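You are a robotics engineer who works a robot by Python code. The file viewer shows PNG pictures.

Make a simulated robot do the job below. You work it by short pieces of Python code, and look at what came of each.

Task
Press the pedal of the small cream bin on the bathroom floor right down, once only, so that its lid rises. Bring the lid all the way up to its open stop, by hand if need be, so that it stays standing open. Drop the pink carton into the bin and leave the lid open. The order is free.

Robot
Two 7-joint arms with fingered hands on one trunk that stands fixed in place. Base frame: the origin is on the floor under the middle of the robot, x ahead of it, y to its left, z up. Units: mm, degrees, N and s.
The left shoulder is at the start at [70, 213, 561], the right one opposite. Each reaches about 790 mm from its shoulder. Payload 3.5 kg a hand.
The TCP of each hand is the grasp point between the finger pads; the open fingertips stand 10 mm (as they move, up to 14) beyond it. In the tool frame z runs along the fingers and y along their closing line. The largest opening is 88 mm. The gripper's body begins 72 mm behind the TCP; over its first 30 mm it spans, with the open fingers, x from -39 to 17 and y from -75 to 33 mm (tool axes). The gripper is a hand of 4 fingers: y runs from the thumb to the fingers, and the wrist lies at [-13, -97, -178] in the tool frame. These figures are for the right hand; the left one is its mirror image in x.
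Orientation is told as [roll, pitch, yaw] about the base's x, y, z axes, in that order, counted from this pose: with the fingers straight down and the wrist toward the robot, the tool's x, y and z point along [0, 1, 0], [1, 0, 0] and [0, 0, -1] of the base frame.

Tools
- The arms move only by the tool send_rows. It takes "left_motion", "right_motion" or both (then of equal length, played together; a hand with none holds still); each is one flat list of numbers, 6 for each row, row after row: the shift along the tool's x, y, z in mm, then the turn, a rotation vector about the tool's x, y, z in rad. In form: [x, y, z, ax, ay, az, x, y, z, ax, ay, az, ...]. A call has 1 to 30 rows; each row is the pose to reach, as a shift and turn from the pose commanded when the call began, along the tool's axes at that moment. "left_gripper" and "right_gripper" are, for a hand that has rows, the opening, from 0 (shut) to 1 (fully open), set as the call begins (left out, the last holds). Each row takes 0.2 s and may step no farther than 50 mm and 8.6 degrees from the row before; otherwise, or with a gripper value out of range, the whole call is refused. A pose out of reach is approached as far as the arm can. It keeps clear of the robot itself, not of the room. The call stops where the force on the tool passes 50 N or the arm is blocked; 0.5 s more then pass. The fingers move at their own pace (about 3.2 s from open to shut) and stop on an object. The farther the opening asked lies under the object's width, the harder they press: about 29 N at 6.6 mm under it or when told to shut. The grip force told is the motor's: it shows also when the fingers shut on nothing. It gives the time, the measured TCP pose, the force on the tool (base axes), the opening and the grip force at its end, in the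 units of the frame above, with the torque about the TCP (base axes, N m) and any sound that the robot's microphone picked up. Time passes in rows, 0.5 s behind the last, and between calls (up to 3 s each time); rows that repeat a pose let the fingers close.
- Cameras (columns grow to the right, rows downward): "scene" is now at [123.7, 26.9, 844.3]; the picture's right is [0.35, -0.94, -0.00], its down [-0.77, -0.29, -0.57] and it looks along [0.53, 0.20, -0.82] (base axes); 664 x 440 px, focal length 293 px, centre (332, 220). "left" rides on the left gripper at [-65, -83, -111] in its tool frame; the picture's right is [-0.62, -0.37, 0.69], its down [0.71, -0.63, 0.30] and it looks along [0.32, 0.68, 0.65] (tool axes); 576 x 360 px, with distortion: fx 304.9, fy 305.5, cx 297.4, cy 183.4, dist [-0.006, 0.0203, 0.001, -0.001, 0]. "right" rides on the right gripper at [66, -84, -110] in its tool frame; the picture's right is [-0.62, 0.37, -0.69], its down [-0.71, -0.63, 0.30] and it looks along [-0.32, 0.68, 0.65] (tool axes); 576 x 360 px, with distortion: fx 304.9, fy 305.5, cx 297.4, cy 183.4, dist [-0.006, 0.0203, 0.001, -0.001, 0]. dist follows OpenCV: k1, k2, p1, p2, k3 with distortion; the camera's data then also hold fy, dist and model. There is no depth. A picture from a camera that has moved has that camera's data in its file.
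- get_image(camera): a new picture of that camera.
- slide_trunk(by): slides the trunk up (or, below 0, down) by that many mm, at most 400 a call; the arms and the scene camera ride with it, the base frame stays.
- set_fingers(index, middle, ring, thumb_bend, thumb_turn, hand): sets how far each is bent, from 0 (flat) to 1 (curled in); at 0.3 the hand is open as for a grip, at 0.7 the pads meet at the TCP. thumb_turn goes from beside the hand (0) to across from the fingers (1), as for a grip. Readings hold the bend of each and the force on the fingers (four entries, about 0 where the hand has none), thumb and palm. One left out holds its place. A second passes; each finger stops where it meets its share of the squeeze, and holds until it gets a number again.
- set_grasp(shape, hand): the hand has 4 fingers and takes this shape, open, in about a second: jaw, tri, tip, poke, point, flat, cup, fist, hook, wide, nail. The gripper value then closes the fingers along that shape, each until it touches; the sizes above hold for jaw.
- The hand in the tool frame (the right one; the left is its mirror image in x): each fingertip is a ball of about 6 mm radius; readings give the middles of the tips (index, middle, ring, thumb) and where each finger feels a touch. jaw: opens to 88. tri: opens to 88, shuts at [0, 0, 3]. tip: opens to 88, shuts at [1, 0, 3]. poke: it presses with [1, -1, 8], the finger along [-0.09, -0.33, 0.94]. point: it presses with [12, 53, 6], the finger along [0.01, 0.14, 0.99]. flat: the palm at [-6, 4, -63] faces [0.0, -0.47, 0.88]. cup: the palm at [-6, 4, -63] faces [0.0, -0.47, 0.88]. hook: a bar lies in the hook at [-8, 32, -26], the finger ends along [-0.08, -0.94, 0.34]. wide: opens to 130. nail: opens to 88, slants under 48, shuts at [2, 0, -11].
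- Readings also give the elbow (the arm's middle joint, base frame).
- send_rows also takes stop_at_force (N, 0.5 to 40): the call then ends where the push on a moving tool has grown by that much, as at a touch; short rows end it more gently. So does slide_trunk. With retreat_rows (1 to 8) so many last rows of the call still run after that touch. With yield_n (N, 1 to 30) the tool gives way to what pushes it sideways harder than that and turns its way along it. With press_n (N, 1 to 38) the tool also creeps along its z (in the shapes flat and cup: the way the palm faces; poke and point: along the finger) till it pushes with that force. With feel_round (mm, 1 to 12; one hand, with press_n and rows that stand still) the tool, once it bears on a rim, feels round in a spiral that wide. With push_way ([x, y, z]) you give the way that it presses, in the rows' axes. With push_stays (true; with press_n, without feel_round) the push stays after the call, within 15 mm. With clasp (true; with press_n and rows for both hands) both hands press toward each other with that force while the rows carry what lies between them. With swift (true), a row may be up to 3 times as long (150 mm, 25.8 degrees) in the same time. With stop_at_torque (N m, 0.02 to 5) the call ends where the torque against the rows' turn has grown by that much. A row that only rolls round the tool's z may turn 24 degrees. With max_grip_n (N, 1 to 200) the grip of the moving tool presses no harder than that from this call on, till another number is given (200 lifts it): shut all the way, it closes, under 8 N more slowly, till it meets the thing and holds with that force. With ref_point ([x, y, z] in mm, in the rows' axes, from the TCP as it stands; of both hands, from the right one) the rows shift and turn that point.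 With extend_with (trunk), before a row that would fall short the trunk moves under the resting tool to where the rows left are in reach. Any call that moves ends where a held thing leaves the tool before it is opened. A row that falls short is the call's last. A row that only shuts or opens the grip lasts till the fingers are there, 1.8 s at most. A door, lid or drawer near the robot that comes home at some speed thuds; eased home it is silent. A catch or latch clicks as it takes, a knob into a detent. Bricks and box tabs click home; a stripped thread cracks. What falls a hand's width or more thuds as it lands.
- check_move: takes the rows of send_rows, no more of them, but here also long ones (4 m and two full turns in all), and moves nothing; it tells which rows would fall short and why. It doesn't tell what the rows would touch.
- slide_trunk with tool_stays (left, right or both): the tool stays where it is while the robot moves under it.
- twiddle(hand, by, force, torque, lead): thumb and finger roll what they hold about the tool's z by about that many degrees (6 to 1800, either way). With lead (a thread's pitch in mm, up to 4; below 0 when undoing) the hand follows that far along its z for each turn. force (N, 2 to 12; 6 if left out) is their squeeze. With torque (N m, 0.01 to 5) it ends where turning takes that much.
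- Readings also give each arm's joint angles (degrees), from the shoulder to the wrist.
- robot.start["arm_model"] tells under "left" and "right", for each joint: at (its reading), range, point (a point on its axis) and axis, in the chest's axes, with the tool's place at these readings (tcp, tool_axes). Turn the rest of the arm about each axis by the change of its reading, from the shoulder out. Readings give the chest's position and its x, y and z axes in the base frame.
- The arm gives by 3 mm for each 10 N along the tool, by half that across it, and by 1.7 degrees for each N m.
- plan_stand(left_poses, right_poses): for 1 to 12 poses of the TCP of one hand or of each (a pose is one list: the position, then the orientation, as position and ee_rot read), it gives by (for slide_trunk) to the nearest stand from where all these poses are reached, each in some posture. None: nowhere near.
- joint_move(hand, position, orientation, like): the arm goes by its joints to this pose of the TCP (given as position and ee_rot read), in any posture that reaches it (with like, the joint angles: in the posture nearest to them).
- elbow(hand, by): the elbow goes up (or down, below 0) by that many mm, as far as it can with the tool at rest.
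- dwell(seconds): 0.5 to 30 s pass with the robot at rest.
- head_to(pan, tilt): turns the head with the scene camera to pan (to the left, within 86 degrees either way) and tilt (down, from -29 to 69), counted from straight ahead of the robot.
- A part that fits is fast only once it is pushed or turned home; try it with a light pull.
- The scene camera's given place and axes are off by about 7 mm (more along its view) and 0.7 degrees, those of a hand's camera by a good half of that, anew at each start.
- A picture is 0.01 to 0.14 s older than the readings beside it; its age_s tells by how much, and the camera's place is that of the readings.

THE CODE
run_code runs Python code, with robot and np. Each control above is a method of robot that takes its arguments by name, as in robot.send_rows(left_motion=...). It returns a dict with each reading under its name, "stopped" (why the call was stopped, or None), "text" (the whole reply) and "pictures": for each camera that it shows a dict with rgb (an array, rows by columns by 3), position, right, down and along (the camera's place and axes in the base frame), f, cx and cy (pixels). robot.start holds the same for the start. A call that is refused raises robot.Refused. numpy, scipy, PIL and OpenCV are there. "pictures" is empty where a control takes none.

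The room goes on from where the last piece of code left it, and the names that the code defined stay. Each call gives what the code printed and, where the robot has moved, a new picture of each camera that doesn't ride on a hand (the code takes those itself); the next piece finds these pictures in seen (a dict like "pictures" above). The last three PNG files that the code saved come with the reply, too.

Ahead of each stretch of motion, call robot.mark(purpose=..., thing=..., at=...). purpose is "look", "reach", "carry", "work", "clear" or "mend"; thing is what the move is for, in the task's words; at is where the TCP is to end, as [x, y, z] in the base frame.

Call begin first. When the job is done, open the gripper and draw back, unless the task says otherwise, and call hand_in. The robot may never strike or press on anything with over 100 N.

Request:
begin()

```text
The code runs in /workdir/runs/start0.
time_s: 0.0
left_position: [480.7, 297.0, 643.6]
left_ee_rot: [0.0, 0.1, 0.0]
left_ft_force: [-1.1, 1.1, 0.0]
left_torque: [-0.04, 0.0, -0.02]
left_width: 87.6
left_finger_force: 0.0
left_shape: jaw
left_bend: [0.3, 0.3, 0.3, 0.3, 0.97]
left_finger forces: [0.1, 0.0, 0.0, 0.1, 0.0, 0.0]
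left_fingertips: [[-5.7, 48.7, 2.1], [9.1, 49.7, 3.0], [23.2, 49.7, -0.1], [0.7, -49.9, 1.2]]
left_joint angles: [169.8, -12.2, -41.6, 98.0, -47.7, -36.4, 8.5]
left_elbow: [144.8, 164.6, 847.0]
right_position: [555.8, -146.4, 555.2]
right_ee_rot: [0.1, 0.1, -0.1]
right_ft_force: [-0.5, 0.0, 0.5]
right_torque: [0.03, 0.0, -0.02]
right_width: 87.5
right_finger_force: 0.1
right_shape: jaw
right_bend: [0.3, 0.3, 0.3, 0.3, 0.97]
right_finger forces: [0.0, 0.0, 0.0, 0.0, 0.0, 0.0]
right_fingertips: [[4.1, 48.5, 1.5], [-9.5, 49.7, 2.5], [-23.4, 49.8, 0.1], [0.8, -50.3, 0.2]]
right_joint angles: [154.5, 15.9, 36.2, 95.9, 42.5, -22.0, -13.4]
right_elbow: [214.5, -277.7, 811.4]
trunk travel left (down, up): [-124.0, 716.0]
chest position: [1.6, 0.6, 559.9]
chest axes: [[1.0, 0.0002, -0.0026], [-0.0002, 1.0, -0.0001], [0.0026, 0.0001, 1.0]]
head pan, tilt: [20.5, 55.4]
at 0 s; pictures: scene
```

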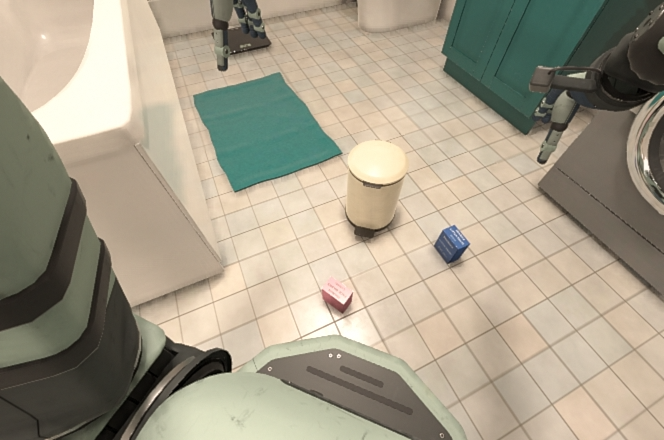

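```python
from PIL import Image
import json
print({k:v for k,v in robot.start.items() if k not in('pictures','text')})
pics={}
for c in ['scene','left','right']:
    r=robot.get_image(camera=c)
    pics[c]=r['pictures'][c]
    print(c,{k:v for k,v in pics[c].items() if k!='rgb'})
def crop(p,box,s,name):
    im=Image.fromarray(p['rgb']).crop(box); im=im.resize((im.width*s,im.height*s),Image.BICUBIC); im.save(name)
crop(pics['scene'],(300,120,490,330),5,'a.png')
crop(pics['left'],(0,0,576,360),2,'l.png')
crop(pics['right'],(0,0,576,360),2,'r.png')
```

```text
{'stopped': None, 'time_s': 0.0, 'left_position': [480.7, 297.0, 643.6], 'left_ee_rot': [0.0, 0.1, 0.0], 'left_ft_force': [-1.1, 1.1, 0.0], 'left_torque': [-0.04, 0.0, -0.02], 'left_width': 87.6, 'left_finger_force': 0.0, 'left_shape': 'jaw', 'left_bend': [0.3, 0.3, 0.3, 0.3, 0.97], 'left_finger forces': [0.1, 0.0, 0.0, 0.1, 0.0, 0.0], 'left_fingertips': [[-5.7, 48.7, 2.1], [9.1, 49.7, 3.0], [23.2, 49.7, -0.1], [0.7, -49.9, 1.2]], 'left_joint angles': [169.8, -12.2, -41.6, 98.0, -47.7, -36.4, 8.5], 'left_elbow': [144.8, 164.6, 847.0], 'right_position': [555.8, -146.4, 555.2], 'right_ee_rot': [0.1, 0.1, -0.1], 'right_ft_force': [-0.5, 0.0, 0.5], 'right_torque': [0.03, 0.0, -0.02], 'right_width': 87.5, 'right_finger_force': 0.1, 'right_shape': 'jaw', 'right_bend': [0.3, 0.3, 0.3, 0.3, 0.97], 'right_finger forces': [0.0, 0.0, 0.0, 0.0, 0.0, 0.0], 'right_fingertips': [[4.1, 48.5, 1.5], [-9.5, 49.7, 2.5], [-23.4, 49.8, 0.1], [0.8, -50.3, 0.2]], 'right_joint angles': [154.5, 15.9, 36.2, 95.9, 42.5, -22.0, -13.4], 'right_elbow': [214.5, -277.7, 811.4], 'trunk travel left (down, up)': [-124.0, 716.0], 'chest position': [1.6, 0.6, 559.9], 'chest axes': [[1.0, 0.0002, -0.0026], [-0.0002, 1.0, -0.0001], [0.0026, 0.0001, 1.0]],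 'head pan, tilt': [20.5, 55.4], 'arm_model': {'left': {'at': [169.81, -12.24, -41.63, 98.0, -47.71, -36.39, 8.54], 'range': [[-66.0, 170.0], [-23.0, 147.0], [-147.0, 147.0], [2.0, 144.0], [-84.0, 84.0], [-115.0, 115.0], [-172.0, 172.0]], 'point': [[68.5, 145.3, 0.4], [68.5, 212.8, 0.4], [83.6, 194.1, 85.6], [140.8, 169.0, 284.6], [310.4, 314.6, 284.3], [379.4, 308.2, 263.6], [412.7, 308.2, 219.8]], 'axis': [[0.0, -1.0, -0.0001], [-0.9847, 0.0, 0.1744], [-0.1704, 0.212, -0.9623], [-0.6265, 0.7305, 0.2719], [0.2747, -0.1196, 0.9541], [-0.118, -0.9889, -0.09], [-0.6052, -0.0002, 0.7961]], 'slides': [False, False, False, False, False, False, False], 'tcp': [477.0, 295.7, 86.2], 'tool_axes': [[-0.0002, 1.0, 0.0001], [1.0, 0.0002, 0.0043], [0.0043, 0.0001, -1.0]]}, 'right': {'at': [154.53, 15.95, 36.17, 95.89, 42.47, -22.02, -13.42], 'range': [[-66.0, 170.0], [-23.0, 147.0], [-147.0, 147.0], [2.0, 144.0], [-84.0, 84.0], [-115.0, 115.0], [-172.0, 172.0]], 'point': [[68.5, -145.5, 0.3], [68.5, -212.9, 0.3], [104.9, -237.3, 77.3], [213.0, -277.6, 251.0], [394.0, -152.5, 211.9], [455.6, -158.8, 174.5], [488.8, -158.8, 130.7]], 'axis': [[0.0, -1.0, -0.0001], [0.9039, 0.0, -0.4277], [0.4113, -0.2749, 0.8691], [-0.4385, 0.7762, 0.453], [-0.4911, 0.2152, -0.8441], [-0.1847, -0.9727, -0.1405], [0.6051, 0.0001, -0.7961]], 'slides': [False, False, False, False, False, False, False], 'tcp': [553.2, -146.2, -3.0], 'tool_axes': [[-0.0001, 1.0, 0.0001], [1.0, 0.0001, 0.0041], [0.0041, 0.0001, -1.0]]}}}
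scene {'position': array([123.7,  26.9, 844.3]), 'right': array([ 3.510e-01, -9.364e-01, -8.000e-04]), 'down': array([-0.7726, -0.2891, -0.5653]), 'along': array([ 0.5291,  0.199 , -0.8249]), 'f': 293.0, 'cx': 332.0, 'cy': 220.0, 'age_s': 0.031}
left {'position': array([397.1, 230.4, 754.4]), 'right': array([-0.3698, -0.6201, -0.6919]), 'down': array([-0.6315,  0.714 , -0.3024]), 'along': array([ 0.6815,  0.3252, -0.6557]), 'f': 304.9, 'cx': 297.4, 'cy': 183.4, 'fy': 305.5, 'dist': array([-0.006 ,  0.0203,  0.001 , -0.001 ,  0.    ]), 'model': 'radial', 'age_s': 0.031}
right {'position': array([473.1, -80.7, 665.8]), 'right': array([ 0.3701, -0.6195,  0.6923]), 'down': array([-0.6298, -0.7151, -0.3033]), 'along': array([ 0.6829, -0.3238, -0.6548]), 'f': 304.9, 'cx': 297.4, 'cy': 183.4, 'fy': 305.5, 'dist': array([-0.006 ,  0.0203,  0.001 , -0.001 ,  0.    ]), 'model': 'radial', 'age_s': 0.034}
at 0 s; pictures: a.png, l.png, r.png
```

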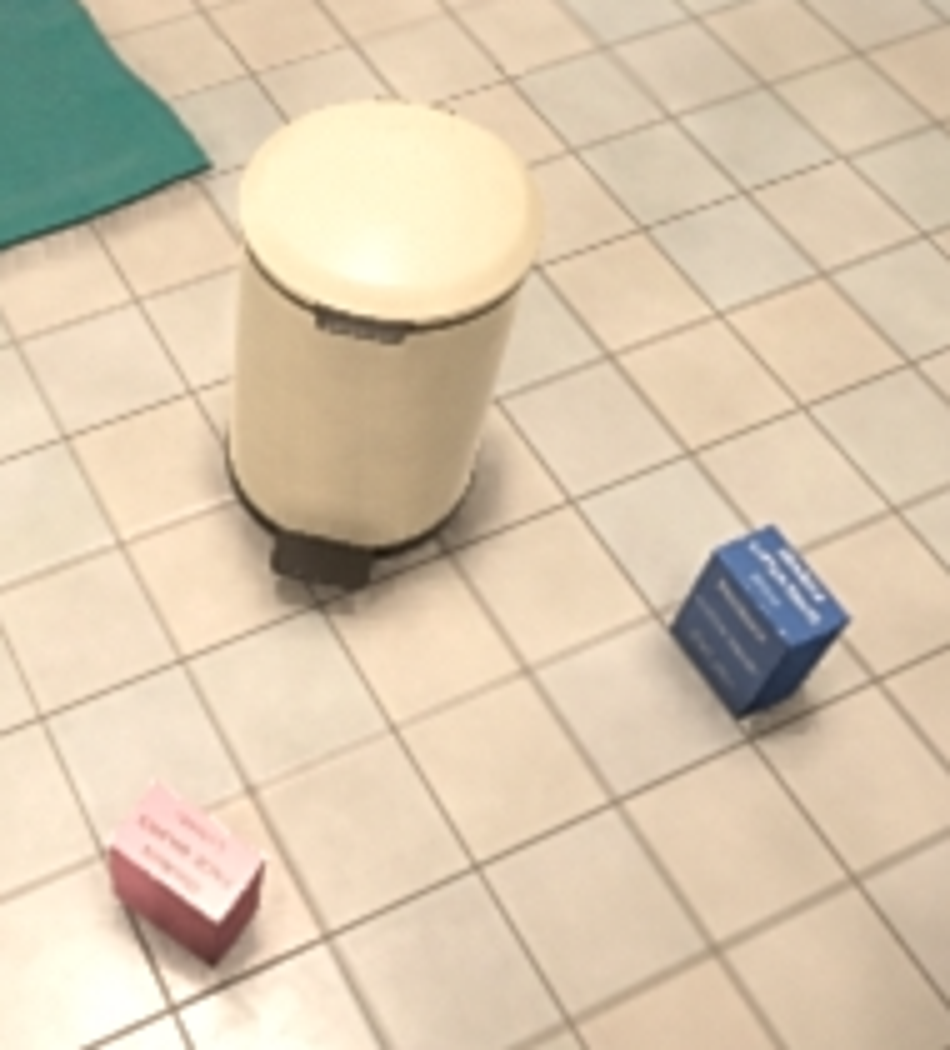

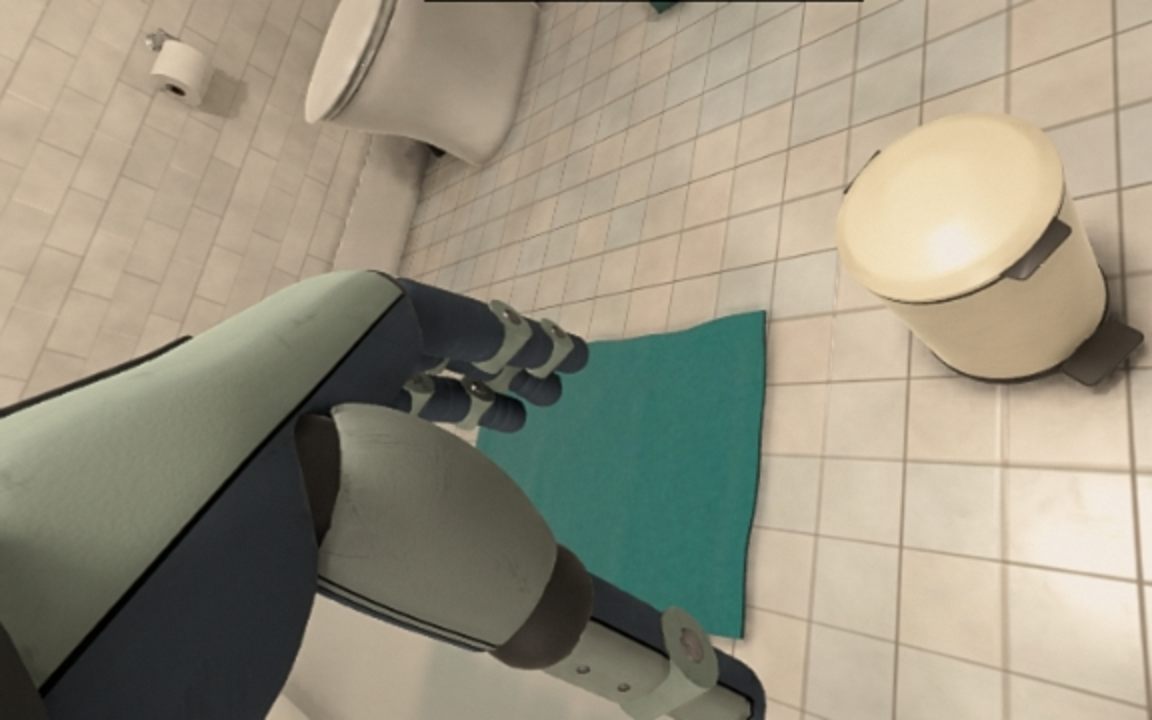

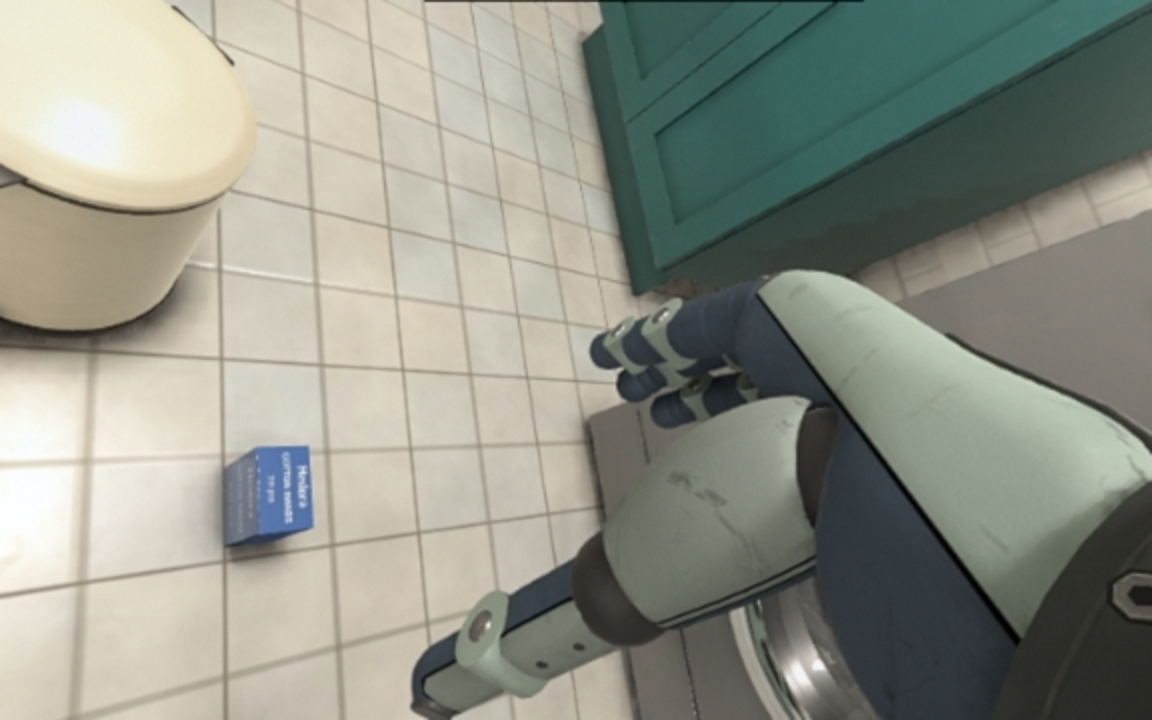

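```python
import cv2
from PIL import ImageDraw
def ray(p,u,v):
    if 'dist' in p:
        K=np.array([[p['f'],0,p['cx']],[0,p['fy'],p['cy']],[0,0,1]])
        x,y=cv2.undistortPoints(np.array([[[u,v]]],float),K,np.array(p['dist']))[0,0]
    else:
        x=(u-p['cx'])/p['f']; y=(v-p['cy'])/p['f']
    d=p['along']+x*p['right']+y*p['down']
    return np.array(p['position'],float),d/np.linalg.norm(d)
def onz(p,u,v,z=0):
    o,d=ray(p,u,v); return o+d*(z-o[2])/d[2]
def tri(obs):
    A=np.zeros((3,3));b=np.zeros(3);R=[]
    for p,u,v in obs:
        o,d=ray(p,u,v);M=np.eye(3)-np.outer(d,d);A+=M;b+=M@o;R.append((o,M))
    X=np.linalg.solve(A,b)
    return X,[round(float(np.linalg.norm(M@(X-o))),1) for o,M in R]
def proj(p,X):
    X=np.atleast_2d(np.array(X,float))-p['position']
    c=np.stack([X@p['right'],X@p['down'],X@p['along']],1)
    if 'dist' in p:
        K=np.array([[p['f'],0,p['cx']],[0,p['fy'],p['cy']],[0,0,1]])
        return cv2.projectPoints(c,np.zeros(3),np.zeros(3),K,np.array(p['dist']))[0][:,0]
    return np.stack([p['cx']+p['f']*c[:,0]/c[:,2],p['cy']+p['f']*c[:,1]/c[:,2]],1)
def avg(cam,n=8):
    ps=[robot.get_image(camera=cam)['pictures'][cam] for _ in range(n)]
    p=dict(ps[-1]); p['rgb']=np.mean([q['rgb'] for q in ps],0).round().astype(np.uint8); return p
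def zoom(p,box,s,name,pts=None,lines=None,grid=10):
    im=Image.fromarray(p['rgb']).crop(box); im=im.resize((im.width*s,im.height*s),Image.BICUBIC)
    d=ImageDraw.Draw(im)
    T=lambda u,v:((u+.5-box[0])*s,(v+.5-box[1])*s)
    if grid:
        for u in range((box[0]//grid+1)*grid,box[2],grid):
            x,_=T(u,0); d.line([(x,0),(x,8)],fill=(255,0,0)); d.text((x+2,8),str(u),fill=(255,0,0))
        for v in range((box[1]//grid+1)*grid,box[3],grid):
            _,y=T(0,v); d.line([(0,y),(8,y)],fill=(255,0,0)); d.text((10,y-4),str(v),fill=(255,0,0))
    if pts is not None:
        for u,v in proj(p,pts):
            x,y=T(u,v); d.ellipse([x-2,y-2,x+2,y+2],fill=(255,0,0))
    if lines is not None:
        for L in lines:
            d.line([T(u,v) for u,v in proj(p,L)],fill=(0,160,255))
    im.save(name)
P0={c:avg(c,4) for c in ['scene','left','right']}
zoom(P0['scene'],(330,130,420,250),9,'a.png')
zoom(P0['left'],(410,45,576,205),7,'l.png')
zoom(P0['scene'],(310,265,370,325),16,'r.png')
```

```text
at 0 s; pictures: a.png, l.png, r.png
```

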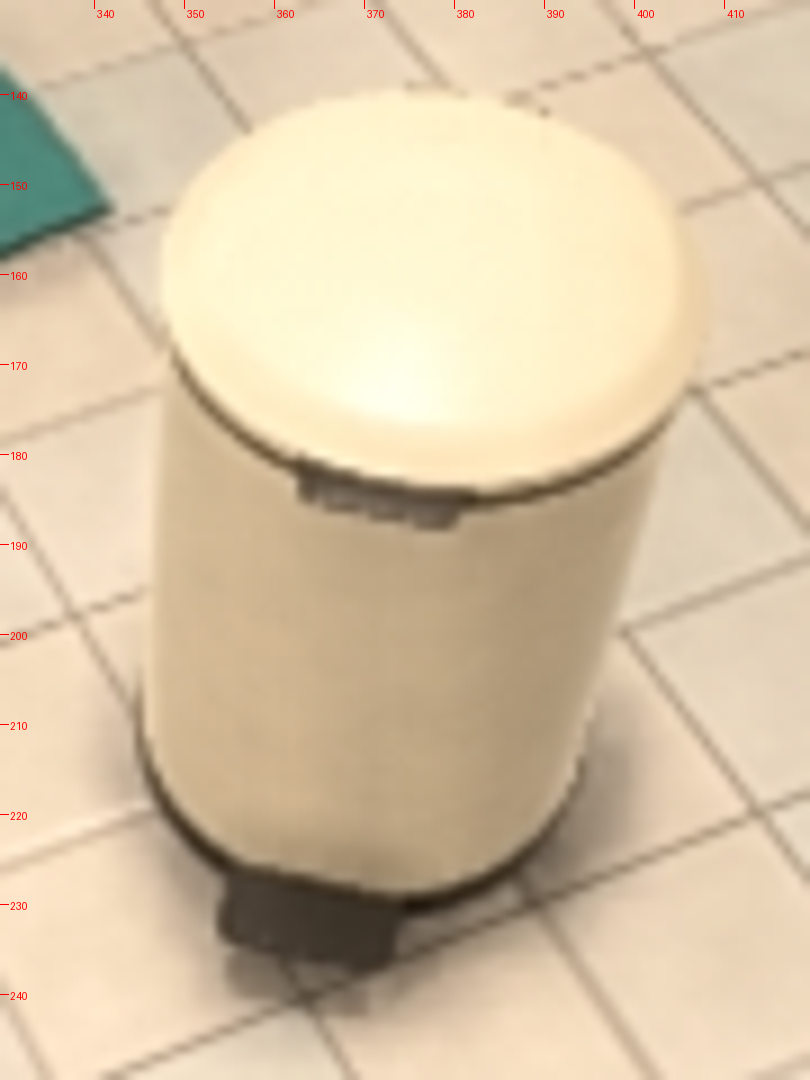

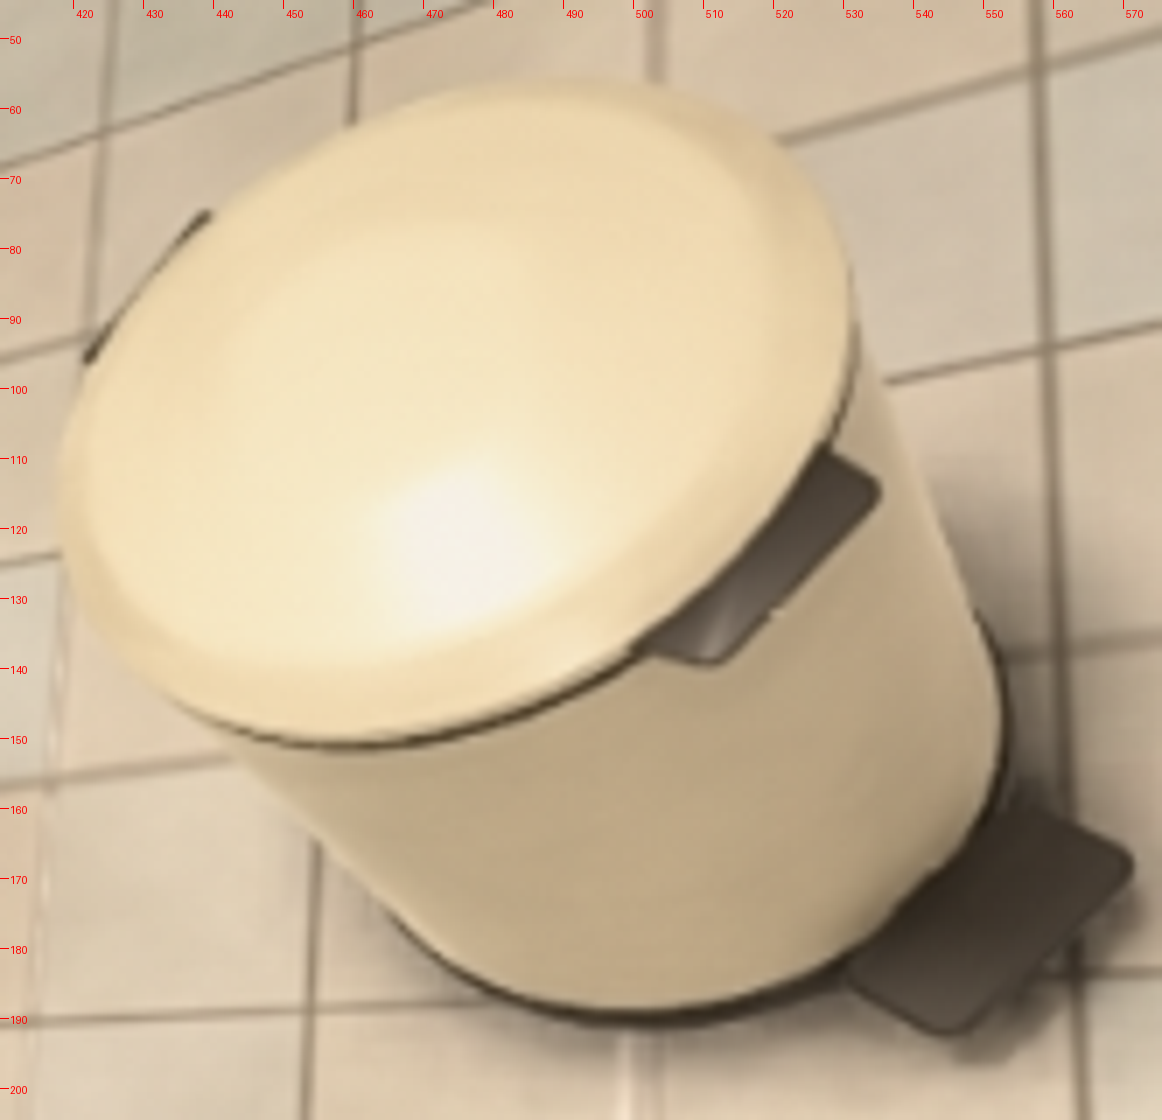

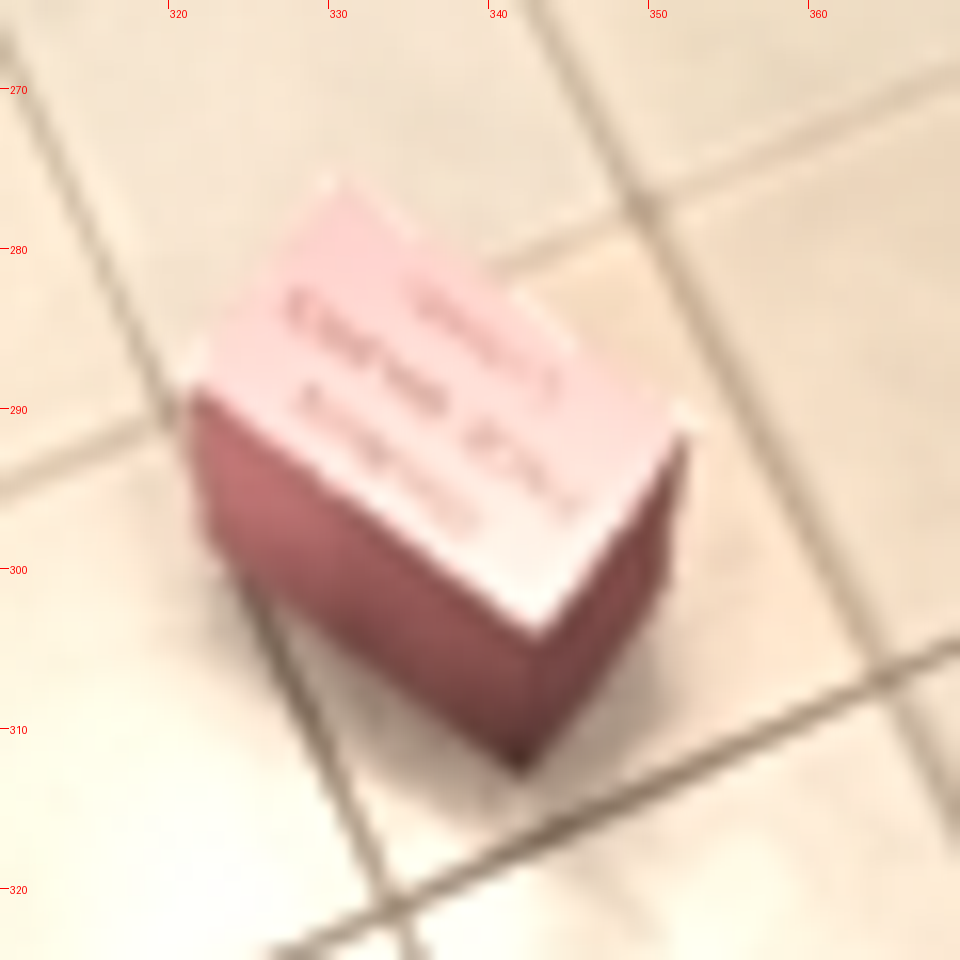

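```python
np.set_printoptions(precision=1,suppress=True)
S,L,Rr=P0['scene'],P0['left'],P0['right']
print('pedal L',tri([(S,353.3,234),(L,545,194)]))
print('pedal R',tri([(S,373,238),(L,573,167.5)]))
print('tab L',tri([(S,362.3,185),(L,512,140)]))
print('tab R',tri([(S,380.5,188.8),(L,536,114)]))
print('tab root L',tri([(S,362.7,180.3),(L,499.5,137.3)]))
print('tab root R',tri([(S,382,184),(L,527,107.5),(Rr,13,89)]))
print('hinge R',tri([(L,439.5,74.5),(Rr,116.5,31)]))
print('hinge L',tri([(L,421.5,96),(Rr,86.5,3)]))
print('mat corner',tri([(S,342,152.7),(L,382.5,155)]), onz(S,342,152.7),onz(L,382.5,155))
for uv in [(322.5,298),(342,313),(351,301.5)]: print('carton bottom',onz(S,*uv))
for z in (50,60,70,80):
    print(z,[onz(S,*uv,z) for uv in [(321.3,288.3),(343,304),(352.6,291),(331,275.3)]])
print('blue top',tri([(S,454.3,224.8),(Rr,153.5,223)]),tri([(S,469.5,243.5),(Rr,156.5,263.5)]),tri([(S,460.5,250.3),(Rr,128,270)]))
zoom(Rr,(0,0,180,300),4,'r.png')
zoom(S,(0,0,664,440),2,'a.png',grid=50)
```

```text
pedal L (array([608.5, 139.3,  42.5]), [3.1, 3.1])
pedal R (array([614.7,  76. ,  44.4]), [3.4, 3.4])
tab L (array([628. , 133.3, 261.2]), [2.0, 2.0])
tab R (array([636.8,  86.1, 255.1]), [2.6, 2.6])
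tab root L (array([646.3, 138.2, 258. ]), [2.7, 2.7])
tab root R (array([658.4,  83.4, 249. ]), [3.7, 3.6, 2.7])
hinge R (array([828.6, 101.9, 245.7]), [1.9, 1.9])
hinge L (array([827.3, 150.5, 241.9]), [1.3, 1.3])
mat corner (array([965.7, 303.7,  26.1]), [3.7, 3.7]) [996.5 310.5   0. ] [982.5 308.8   0. ]
carton bottom [393.8 158.8   0. ]
carton bottom [372.4  90.2   0. ]
carton bottom [413.4  76.6   0. ]
50 [array([402.8, 164.6,  50. ]), array([381.9,  92.1,  50. ]), array([426.4,  79. ,  50. ]), array([449.5, 152.8,  50. ])]
60 [array([399.3, 162.8,  60. ]), array([378.6,  91.2,  60. ]), array([422.6,  78.4,  60. ]), array([445.4, 151.2,  60. ])]
70 [array([395.8, 161.1,  70. ]), array([375.4,  90.4,  70. ]), array([418.8,  77.7,  70. ]), array([441.3, 149.6,  70. ])]
80 [array([392.3, 159.4,  80. ]), array([372.1,  89.6,  80. ]), array([414.9,  77. ,  80. ]), array([437.2, 148. ,  80. ])]
blue top (array([ 705.5, -147. ,  111.5]), [1.3, 1.3]) (array([ 657.1, -197.7,  109. ]), [2.0, 2.0]) (array([ 618.8, -170.4,  119.1]), [0.9, 0.9])
at 0 s; pictures: r.png, a.png
```

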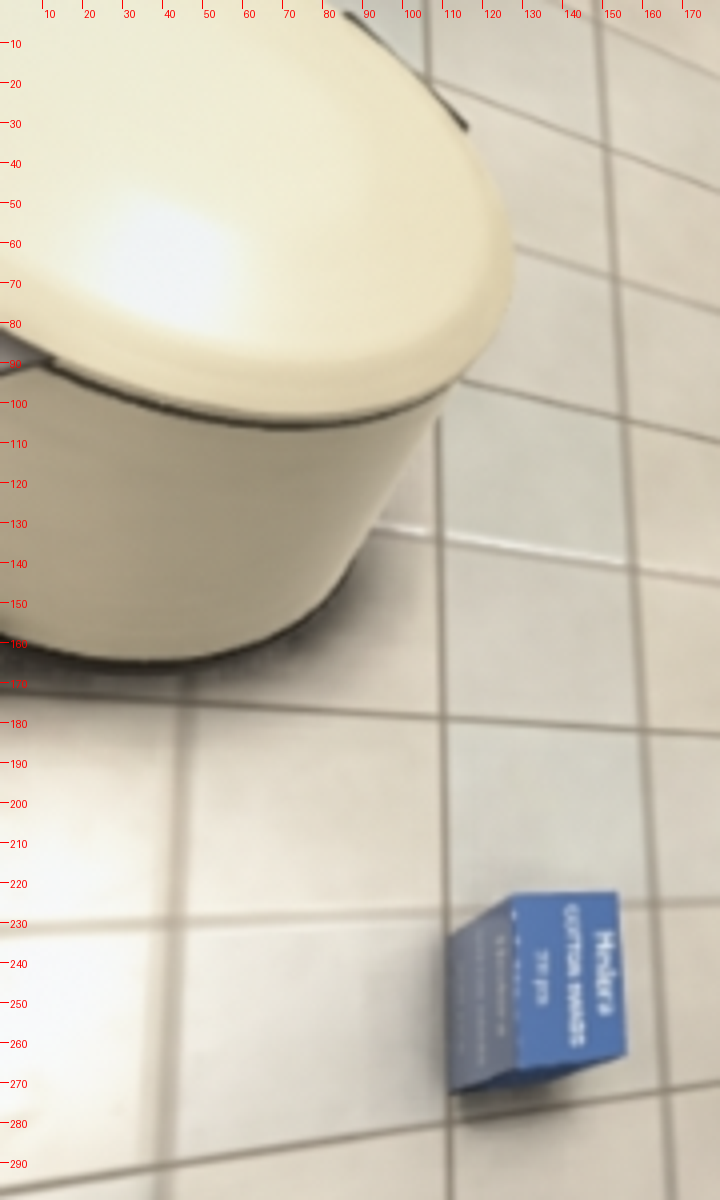

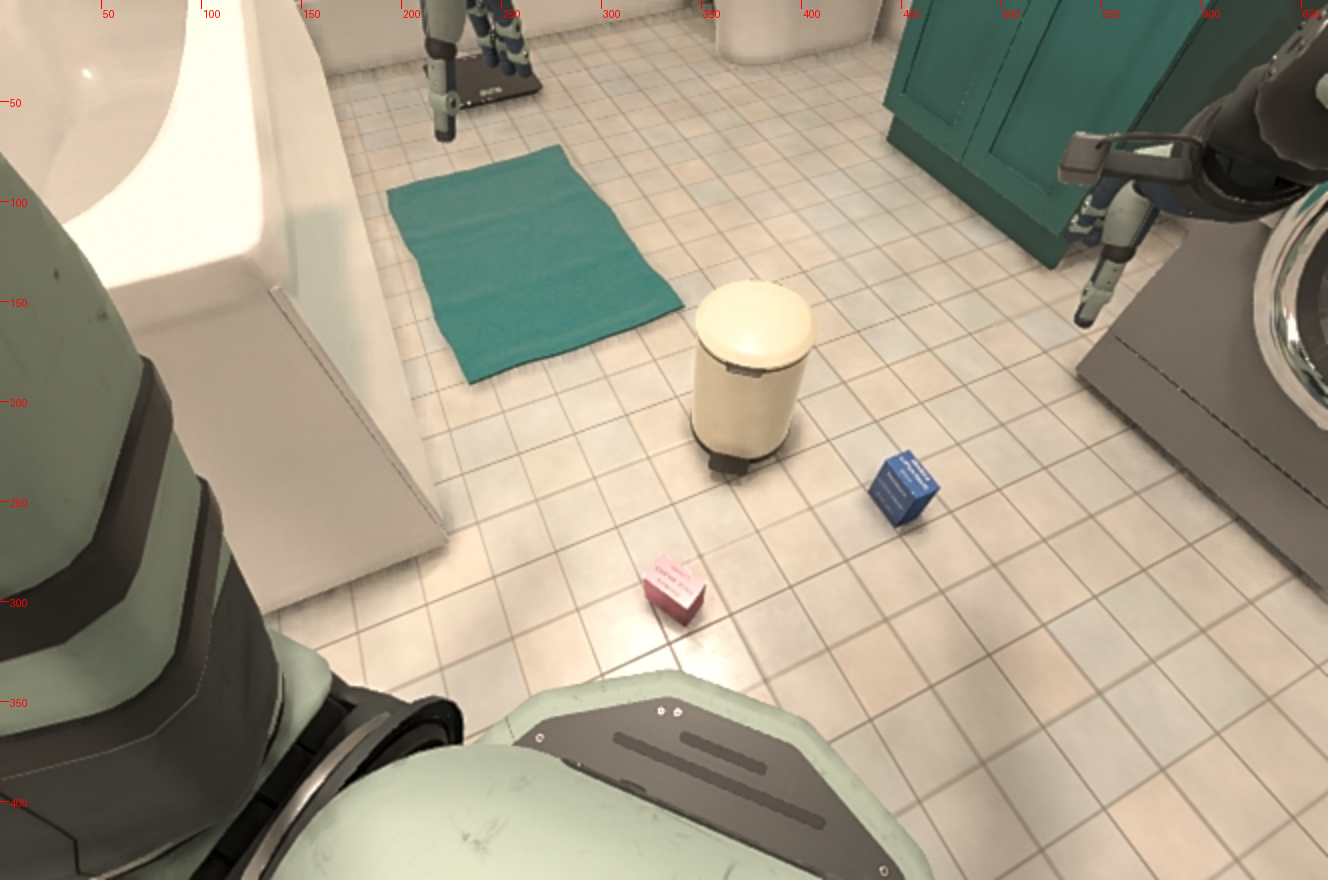

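```python
def ortho(p,xr=(200,1400),yr=(-600,600),z=0,s=1.5):
    xs=np.arange(xr[1],xr[0],-s); ys=np.arange(yr[1],yr[0],-s)
    X,Y=np.meshgrid(xs,ys,indexing='ij')
    W=np.stack([X.ravel(),Y.ravel(),np.full(X.size,z)],1)
    uv=proj(p,W)
    c=(W-p['position'])@p['along']
    uv[c<50]=-10
    uv=uv.reshape(X.shape+(2,)).astype(np.float32)
    return cv2.remap(p['rgb'],uv[...,0],uv[...,1],cv2.INTER_LINEAR)
for n,p in zip('alr',(S,L,Rr)): Image.fromarray(ortho(p)).save(n+'.png')
```

```text
at 0 s; pictures: a.png, l.png, r.png
```

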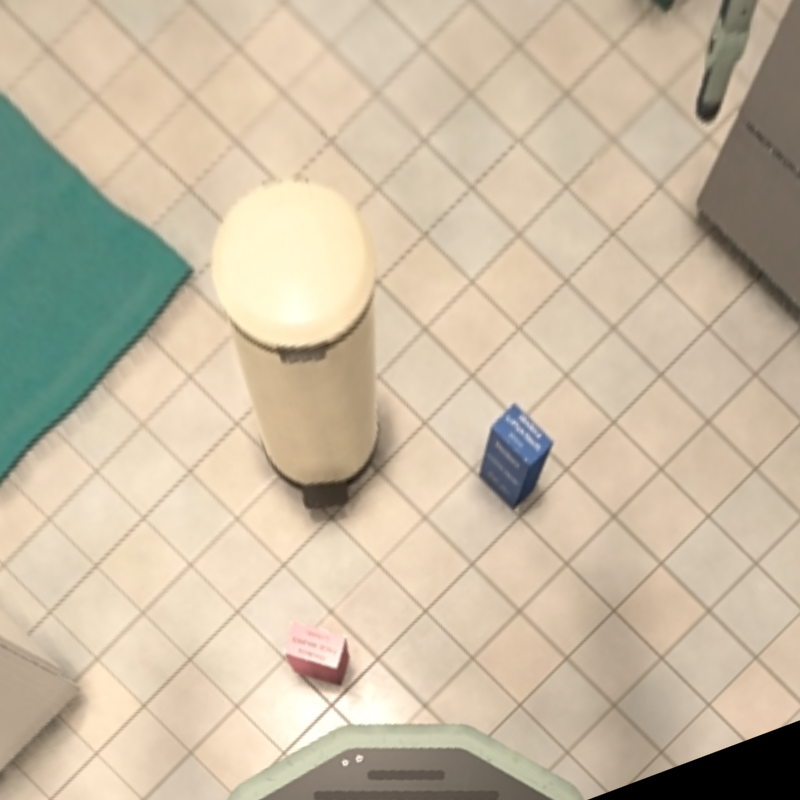

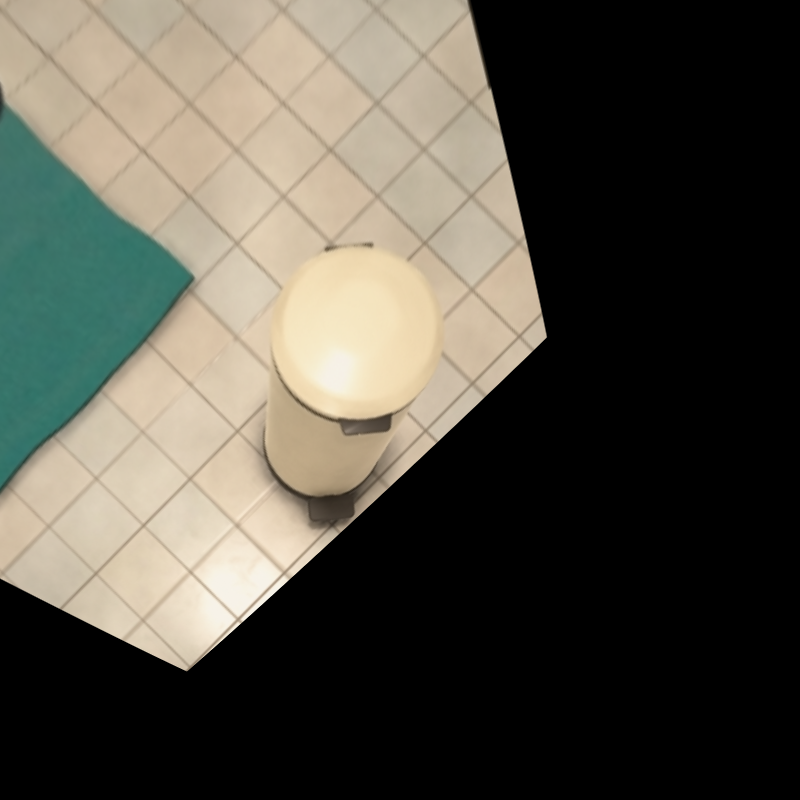

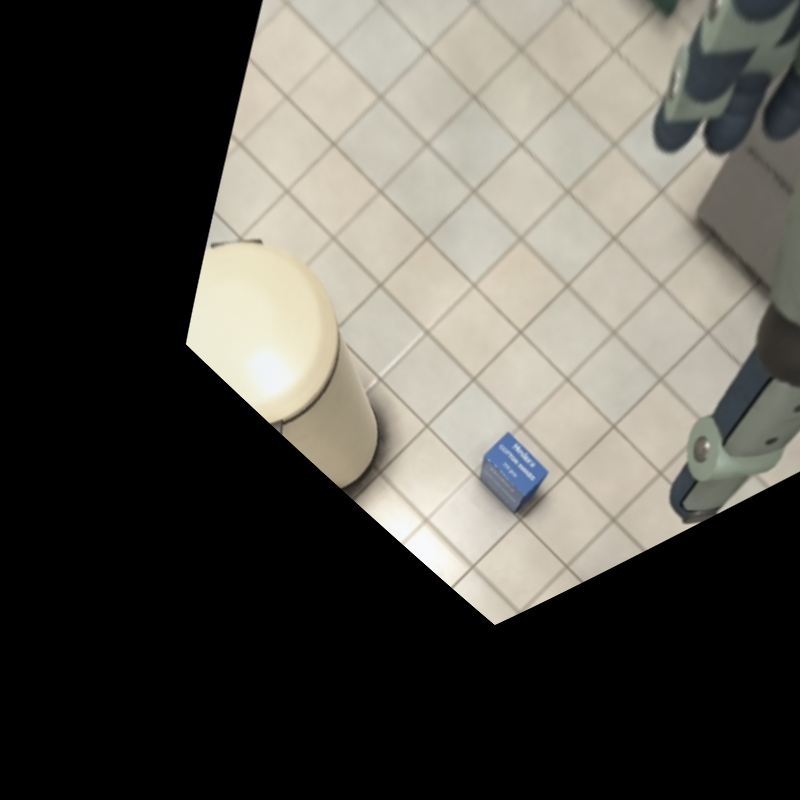

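```python
from scipy.optimize import least_squares
from scipy.spatial.transform import Rotation as Rot
from scipy import ndimage as ndi
def crossings(p,xr=(200,1500),yr=(-700,700),s=1.5,ang=45,thr=0.55):
    im=ortho(p,xr,yr,0,s); g=im.mean(2).astype(np.float32)
    k=18; yy,xx=np.mgrid[-k:k+1,-k:k+1]
    a=np.radians(ang)
    d1=xx*np.cos(a)+yy*np.sin(a); d2=-xx*np.sin(a)+yy*np.cos(a)
    T=-np.maximum(np.exp(-d1**2/4),np.exp(-d2**2/4)).astype(np.float32)
    hp=g-cv2.GaussianBlur(g,(0,0),6)
    m=cv2.matchTemplate(hp,T,cv2.TM_CCOEFF_NORMED)
    mn=ndi.minimum_filter(cv2.GaussianBlur(g,(0,0),3),2*k+1)[k:-k,k:-k]
    pk=(m==ndi.maximum_filter(m,31))&(m>thr)&(mn>130)
    out=[]
    for i,j in zip(*np.nonzero(pk)):
        if 0<i<m.shape[0]-1 and 0<j<m.shape[1]-1:
            di=.5*(m[i-1,j]-m[i+1,j])/(m[i-1,j]-2*m[i,j]+m[i+1,j]); dj=.5*(m[i,j-1]-m[i,j+1])/(m[i,j-1]-2*m[i,j]+m[i,j+1])
            out.append([xr[1]-(i+k+di)*s,yr[1]-(j+k+dj)*s,0])
    return np.array(out)
CR={c:crossings(P0[c]) for c in P0}
for c in CR: print(c,len(CR[c]))
# reference crossing
ref=np.array([1400-148*1.5,600-426*1.5])
def gridfit(W,g0):
    g=np.array(g0,float)
    for rad in (250,400,2000):
        a=g[2];Rm=np.array([[np.cos(a),-np.sin(a)],[np.sin(a),np.cos(a)]])
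        q=(W[:,:2]-g[:2])@Rm/g[3:5]; ij=np.round(q)
        ok=(np.abs(q-ij).max(1)<.2)&(np.linalg.norm(W[:,:2]-g[:2],axis=1)<rad)
        def f(g):
            a=g[2];Rm=np.array([[np.cos(a),-np.sin(a)],[np.sin(a),np.cos(a)]])
            return ((ij[ok]*g[3:5])@Rm.T+g[:2]-W[ok,:2]).ravel()
        r=least_squares(f,g);g=r.x
    return g,ij,ok,np.std(r.fun)
OBS={}
for c in CR:
    g,ij,ok,sd=gridfit(CR[c],[*ref,np.pi/4,100,100]); print(c,g,np.degrees(g[2]),ok.sum(),sd)
    OBS[c]=(ij[ok],proj(P0[c],CR[c][ok]))
def corr(p,e):
    B=np.stack([p['right'],p['down'],p['along']],1)
    B2=B@Rot.from_rotvec(np.radians(e[3:])).as_matrix()
    q=dict(p); q['position']=p['position']+B@e[:3]; q['right'],q['down'],q['along']=B2.T; return q
def gridpts(g,ij):
    a=g[2];Rm=np.array([[np.cos(a),-np.sin(a)],[np.sin(a),np.cos(a)]])
    return np.c_[(ij*g[3:5])@Rm.T+g[:2],np.zeros(len(ij))]
cams=['scene','left','right']
SG={'scene':np.array([4,4,6,.4,.4,.4]),'left':np.array([2.5,2.5,3.5,.25,.25,.25]),'right':np.array([2.5,2.5,3.5,.25,.25,.25])}
def f(x):
    g=x[:5];res=[[(g[3]-g[4])/.1]]
    for i,c in enumerate(cams):
        e=x[5+6*i:11+6*i]
        res.append(((proj(corr(P0[c],e),gridpts(g,OBS[c][0]))-OBS[c][1])/.3).ravel()); res.append(e/SG[c])
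    return np.concatenate(res)
r=least_squares(f,np.r_[ref,np.pi/4,100,100,np.zeros(18)],loss='soft_l1')
np.set_printoptions(precision=2)
G=r.x[:5];E={c:r.x[5+6*i:11+6*i] for i,c in enumerate(cams)}
print(G,E,np.std(r.fun))
S,L,Rr=[corr(P0[c],E[c]) for c in cams]
np.set_printoptions(precision=1)
print('pedal L',tri([(S,353.3,234),(L,545,194)]))
print('pedal R',tri([(S,373,238),(L,573,167.5)]))
print('tab L',tri([(S,362.3,185),(L,512,140)]))
print('tab R',tri([(S,380.5,188.8),(L,536,114)]))
print('tab root L',tri([(S,362.7,180.3),(L,499.5,137.3)]))
print('tab root R',tri([(S,382,184),(L,527,107.5),(Rr,13,89)]))
print('hinge R',tri([(L,439.5,74.5),(Rr,116.5,31)]))
print('hinge L',tri([(L,421.5,96),(Rr,86.5,3)]))
print('mat corner',tri([(S,342,152.7),(L,382.5,155)]))
for uv in [(322.5,298),(342,313),(351,301.5)]: print('carton bottom',onz(S,*uv))
for z in (60,70,80):
    print(z,[onz(S,*uv,z) for uv in [(321.3,288.3),(343,304),(352.6,291),(331,275.3)]])
```

```text
scene 302
left 111
right 133
scene [1189.2  -36.8    0.8   99.7  100. ] 45.19403485519578 107 1.0500077896428484
left [1176.2  -35.2    0.8   99.4   99.6] 45.15847843204064 42 0.6956513940481082
right [1184.3  -40.2    0.8   99.6   99.7] 44.89458953166582 45 0.6421896525168729
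[1180.94  -35.93    0.79   99.58   99.56] {'scene': array([ 0.32,  6.35, -1.52,  0.1 , -0.16,  0.18]), 'left': array([ 0.9 , -0.17,  4.71,  0.22, -0.14,  0.04]), 'right': array([ 1.16, -1.59, -3.74, -0.02, -0.27, -0.11])} 0.5936572578924739
pedal L (array([617.1, 140.4,  22. ]), [0.1, 0.1])
pedal R (array([623.1,  75.6,  24.2]), [0.3, 0.3])
tab L (array([635.9, 133.7, 247.2]), [0.6, 0.6])
tab R (array([644.7,  85.5, 240.9]), [0.0, 0.0])
tab root L (array([654.5, 138.7, 244.1]), [0.1, 0.1])
tab root R (array([658.1,  85.4, 246.9]), [0.7, 0.6, 0.2])
hinge R (array([825. , 104.2, 251. ]), [0.3, 0.3])
hinge L (array([823. , 152.1, 248.2]), [0.4, 0.4])
mat corner (array([980.5, 307.6,   9.4]), [0.3, 0.3])
carton bottom [388.  159.6   0. ]
carton bottom [366.4  91.1   0. ]
carton bottom [407.3  77.6   0. ]
60 [array([393.4, 163.3,  60. ]), array([372.6,  91.9,  60. ]), array([416.4,  79. ,  60. ]), array([439.4, 151.7,  60. ])]
70 [array([389.9, 161.6,  70. ]), array([369.3,  91. ,  70. ]), array([412.6,  78.3,  70. ]), array([435.2, 150. ,  70. ])]
80 [array([386.4, 159.8,  80. ]), array([366.1,  90.2,  80. ]), array([408.8,  77.6,  80. ]), array([431.1, 148.4,  80. ])]
at 0 s; pictures: none, as the robot has not moved
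```

```python
def Z(box,s,pts): return [(x/s+box[0]-.5,y/s+box[1]-.5) for x,y in pts]
rim=[(L,uv) for uv in Z((410,45),7,[(230,725),(290,742),(350,746),(420,739),(500,719),(580,685),(620,660),(840,415),(855,365)])]
rim+=[(S,uv) for uv in Z((330,130),9,[(176,360),(200,402),(245,445),(285,468),(500,499),(560,489),(620,460),(660,425)])]
rim+=[(Rr,uv) for uv in Z((0,0),4,[(70,374),(130,398),(200,417),(280,427),(350,422),(410,406)])]
base=[(L,uv) for uv in Z((410,45),7,[(400,930),(450,977),(520,1010),(620,1027),(720,1020),(800,995),(990,830),(1010,750),(1005,680)])]
base+=[(S,uv) for uv in Z((330,130),9,[(140,760),(165,825),(205,870),(430,915),(490,890),(550,835),(580,780)])]
base+=[(Rr,uv) for uv in Z((0,0),4,[(10,648),(70,667),(150,674),(230,664),(300,632),(340,590)])]
def fitc(obs,x0):
    r=least_squares(lambda x:[np.linalg.norm(onz(p,*uv,x[2])[:2]-x[:2])-x[3] for p,uv in obs],x0); return r.x,np.std(r.fun)
print(fitc(rim,[736,118,243,85]),fitc(base,[736,118,0,85]))
for z in (20,25,30): print(z,onz(L,545,194,z),onz(L,573,167.5,z),onz(L,530.5,184.5,z),onz(L,554,158,z))
for z in (243,247): print(z,[onz(L,*uv,z) for uv in [(512,140),(536,114),(499.5,137.3),(527,107.5),(439.5,74.5),(421.5,96)]])
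Image.fromarray(ortho(L,(590,850),(-10,250),246,.3)).save('l.png')
Image.fromarray(ortho(L,(590,850),(-10,250),24,.3)).save('a.png')
print('tub corner',onz(S,223,273),'tub far',onz(S,165,40),'tub near',onz(S,133,306), 'washer',onz(S,538,187),onz(S,663,300))
for z in (500,550,600): print(z,onz(S,130,127,z))
```

```text
(array([739.6, 120.2, 236.3,  85.6]), np.float64(0.755682107029235)) (array([741.6, 120.6,  -0.4,  87.2]), np.float64(0.8737316272077147))
20 [617.8 140.   20. ] [624.2  74.9  20. ] [648.  140.9  20. ] [658.8  77.3  20. ]
25 [616.3 140.7  25. ] [622.7  76.   25. ] [646.3 141.5  25. ] [657.1  78.4  25. ]
30 [614.8 141.3  30. ] [621.2  77.   30. ] [644.6 142.1  30. ] [655.3  79.4  30. ]
243 [array([638.3, 132.5, 243. ]), array([643.6,  86.1, 243. ]), array([654.9, 138.6, 243. ]), array([660.7,  83.8, 243. ]), array([831.4, 102.2, 243. ]), array([827.8, 151.3, 243. ])]
247 [array([636.4, 133.3, 247. ]), array([641.7,  87.2, 247. ]), array([652.9, 139.3, 247. ]), array([658.6,  85. , 247. ]), array([828. , 103.2, 247. ]), array([824.5, 151.9, 247. ])]
tub corner [354.4 478.8   0. ] tub far [1550.8 1647.6   -0. ] tub near [173.5 668.2   0. ] washer [1069.3 -443.4    0. ] [ 728.8 -774.6    0. ]
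500 [402.8 525.6 500. ]
550 [361.2 452.3 550. ]
600 [319.6 379.  600. ]
at 0 s; pictures: l.png, a.png
```

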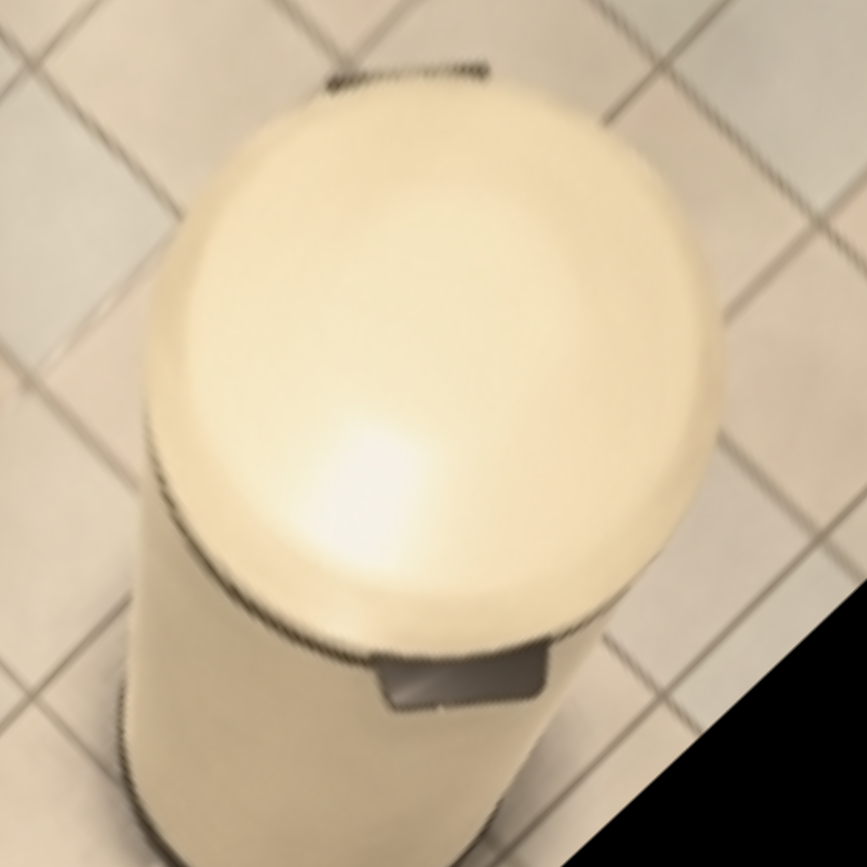

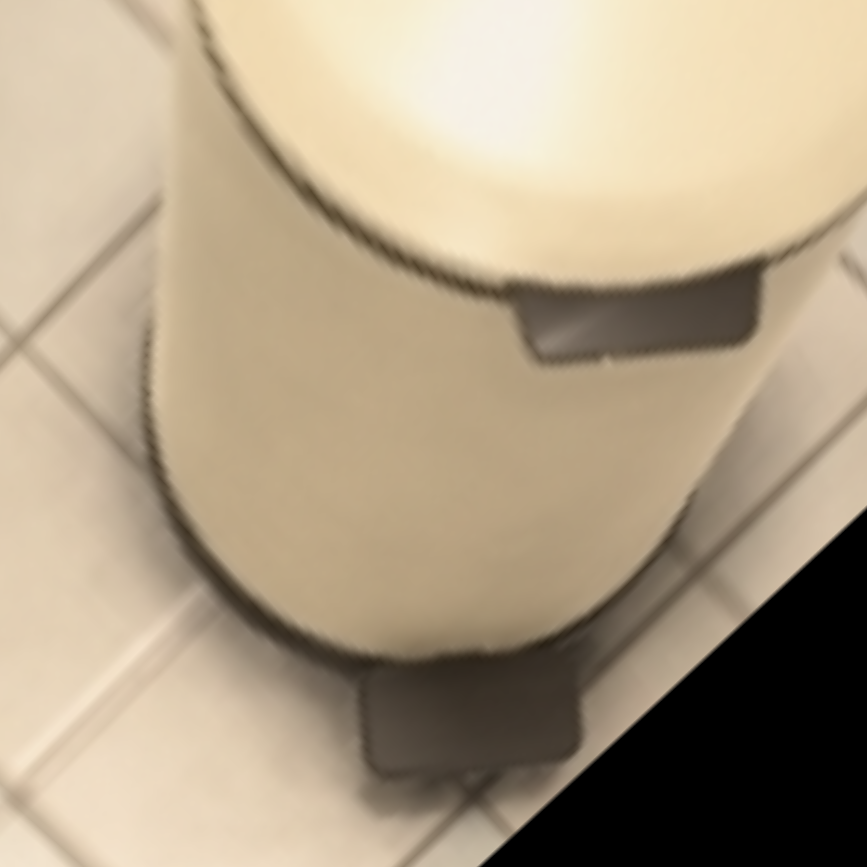

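```python
R0=np.array([[0,1,0],[1,0,0],[0,0,-1]],float).T
def RM(rpy): return Rot.from_euler('xyz',rpy,degrees=True).as_matrix()@R0
def RPY(R): return Rot.from_matrix(R@R0.T).as_euler('xyz',degrees=True)
C=np.array([740.5,120.4,0]); th=np.radians(5.5); U=np.array([np.cos(th),np.sin(th),0]); V=np.array([-U[1],U[0],0]); Zv=np.array([0,0,1.])
TIP={'right':np.array([12,53,6.]),'left':np.array([-12,53,6.])}
def tcp_for(pt,rpy,off): return np.array(pt)-RM(rpy)@off
ped=C-107*U
def ps(**k):
    try:
        r=robot.plan_stand(**k); return r['text']
    except robot.Refused as e: return 'REF '+str(e)
for rpy in ([0,0,20],[0,0,30],[0,-5,25],[0,-10,25],[0,5,25]):
    print(rpy,ps(right_poses=[[*tcp_for(ped+z*Zv,rpy,TIP['right']),*rpy] for z in (60,0)]))
for rpy in ([0,-20,28],[0,-28,28]):
    print('poke',rpy,ps(right_poses=[[*tcp_for(ped+z*Zv,rpy,np.array([1,-1,8.])),*rpy] for z in (60,0)]))
H=C+88*U+246*Zv
def lidpt(a,r,v=0): a=np.radians(a); return H+r*(-np.cos(a)*U+np.sin(a)*Zv)+v*V
for a in (90,100,105,110):
    rpy=[0,-50,-5]
    print(a,lidpt(a,130,20),ps(left_poses=[[*tcp_for(lidpt(a,130,20),rpy,TIP['left']),*rpy]]))
print(ps(left_poses=[[399,119,50,0,0,-17.5],[735,120,290,0,-20,-10]]))
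```

```text
[0, 0, 20] by: None
[0, 0, 30] by: None
[0, -5, 25] by: None
[0, -10, 25] by: -100.0
[0, 5, 25] by: None
poke [0, -20, 28] by: None
poke [0, -28, 28] by: None
90 [826.2 148.7 376. ] by: -100.0
100 [848.6 150.9 374. ] by: -100.0
105 [859.7 152.  371.6] by: None
110 [870.4 153.  368.2] by: None
by: -100.0
at 0 s; pictures: scene
```

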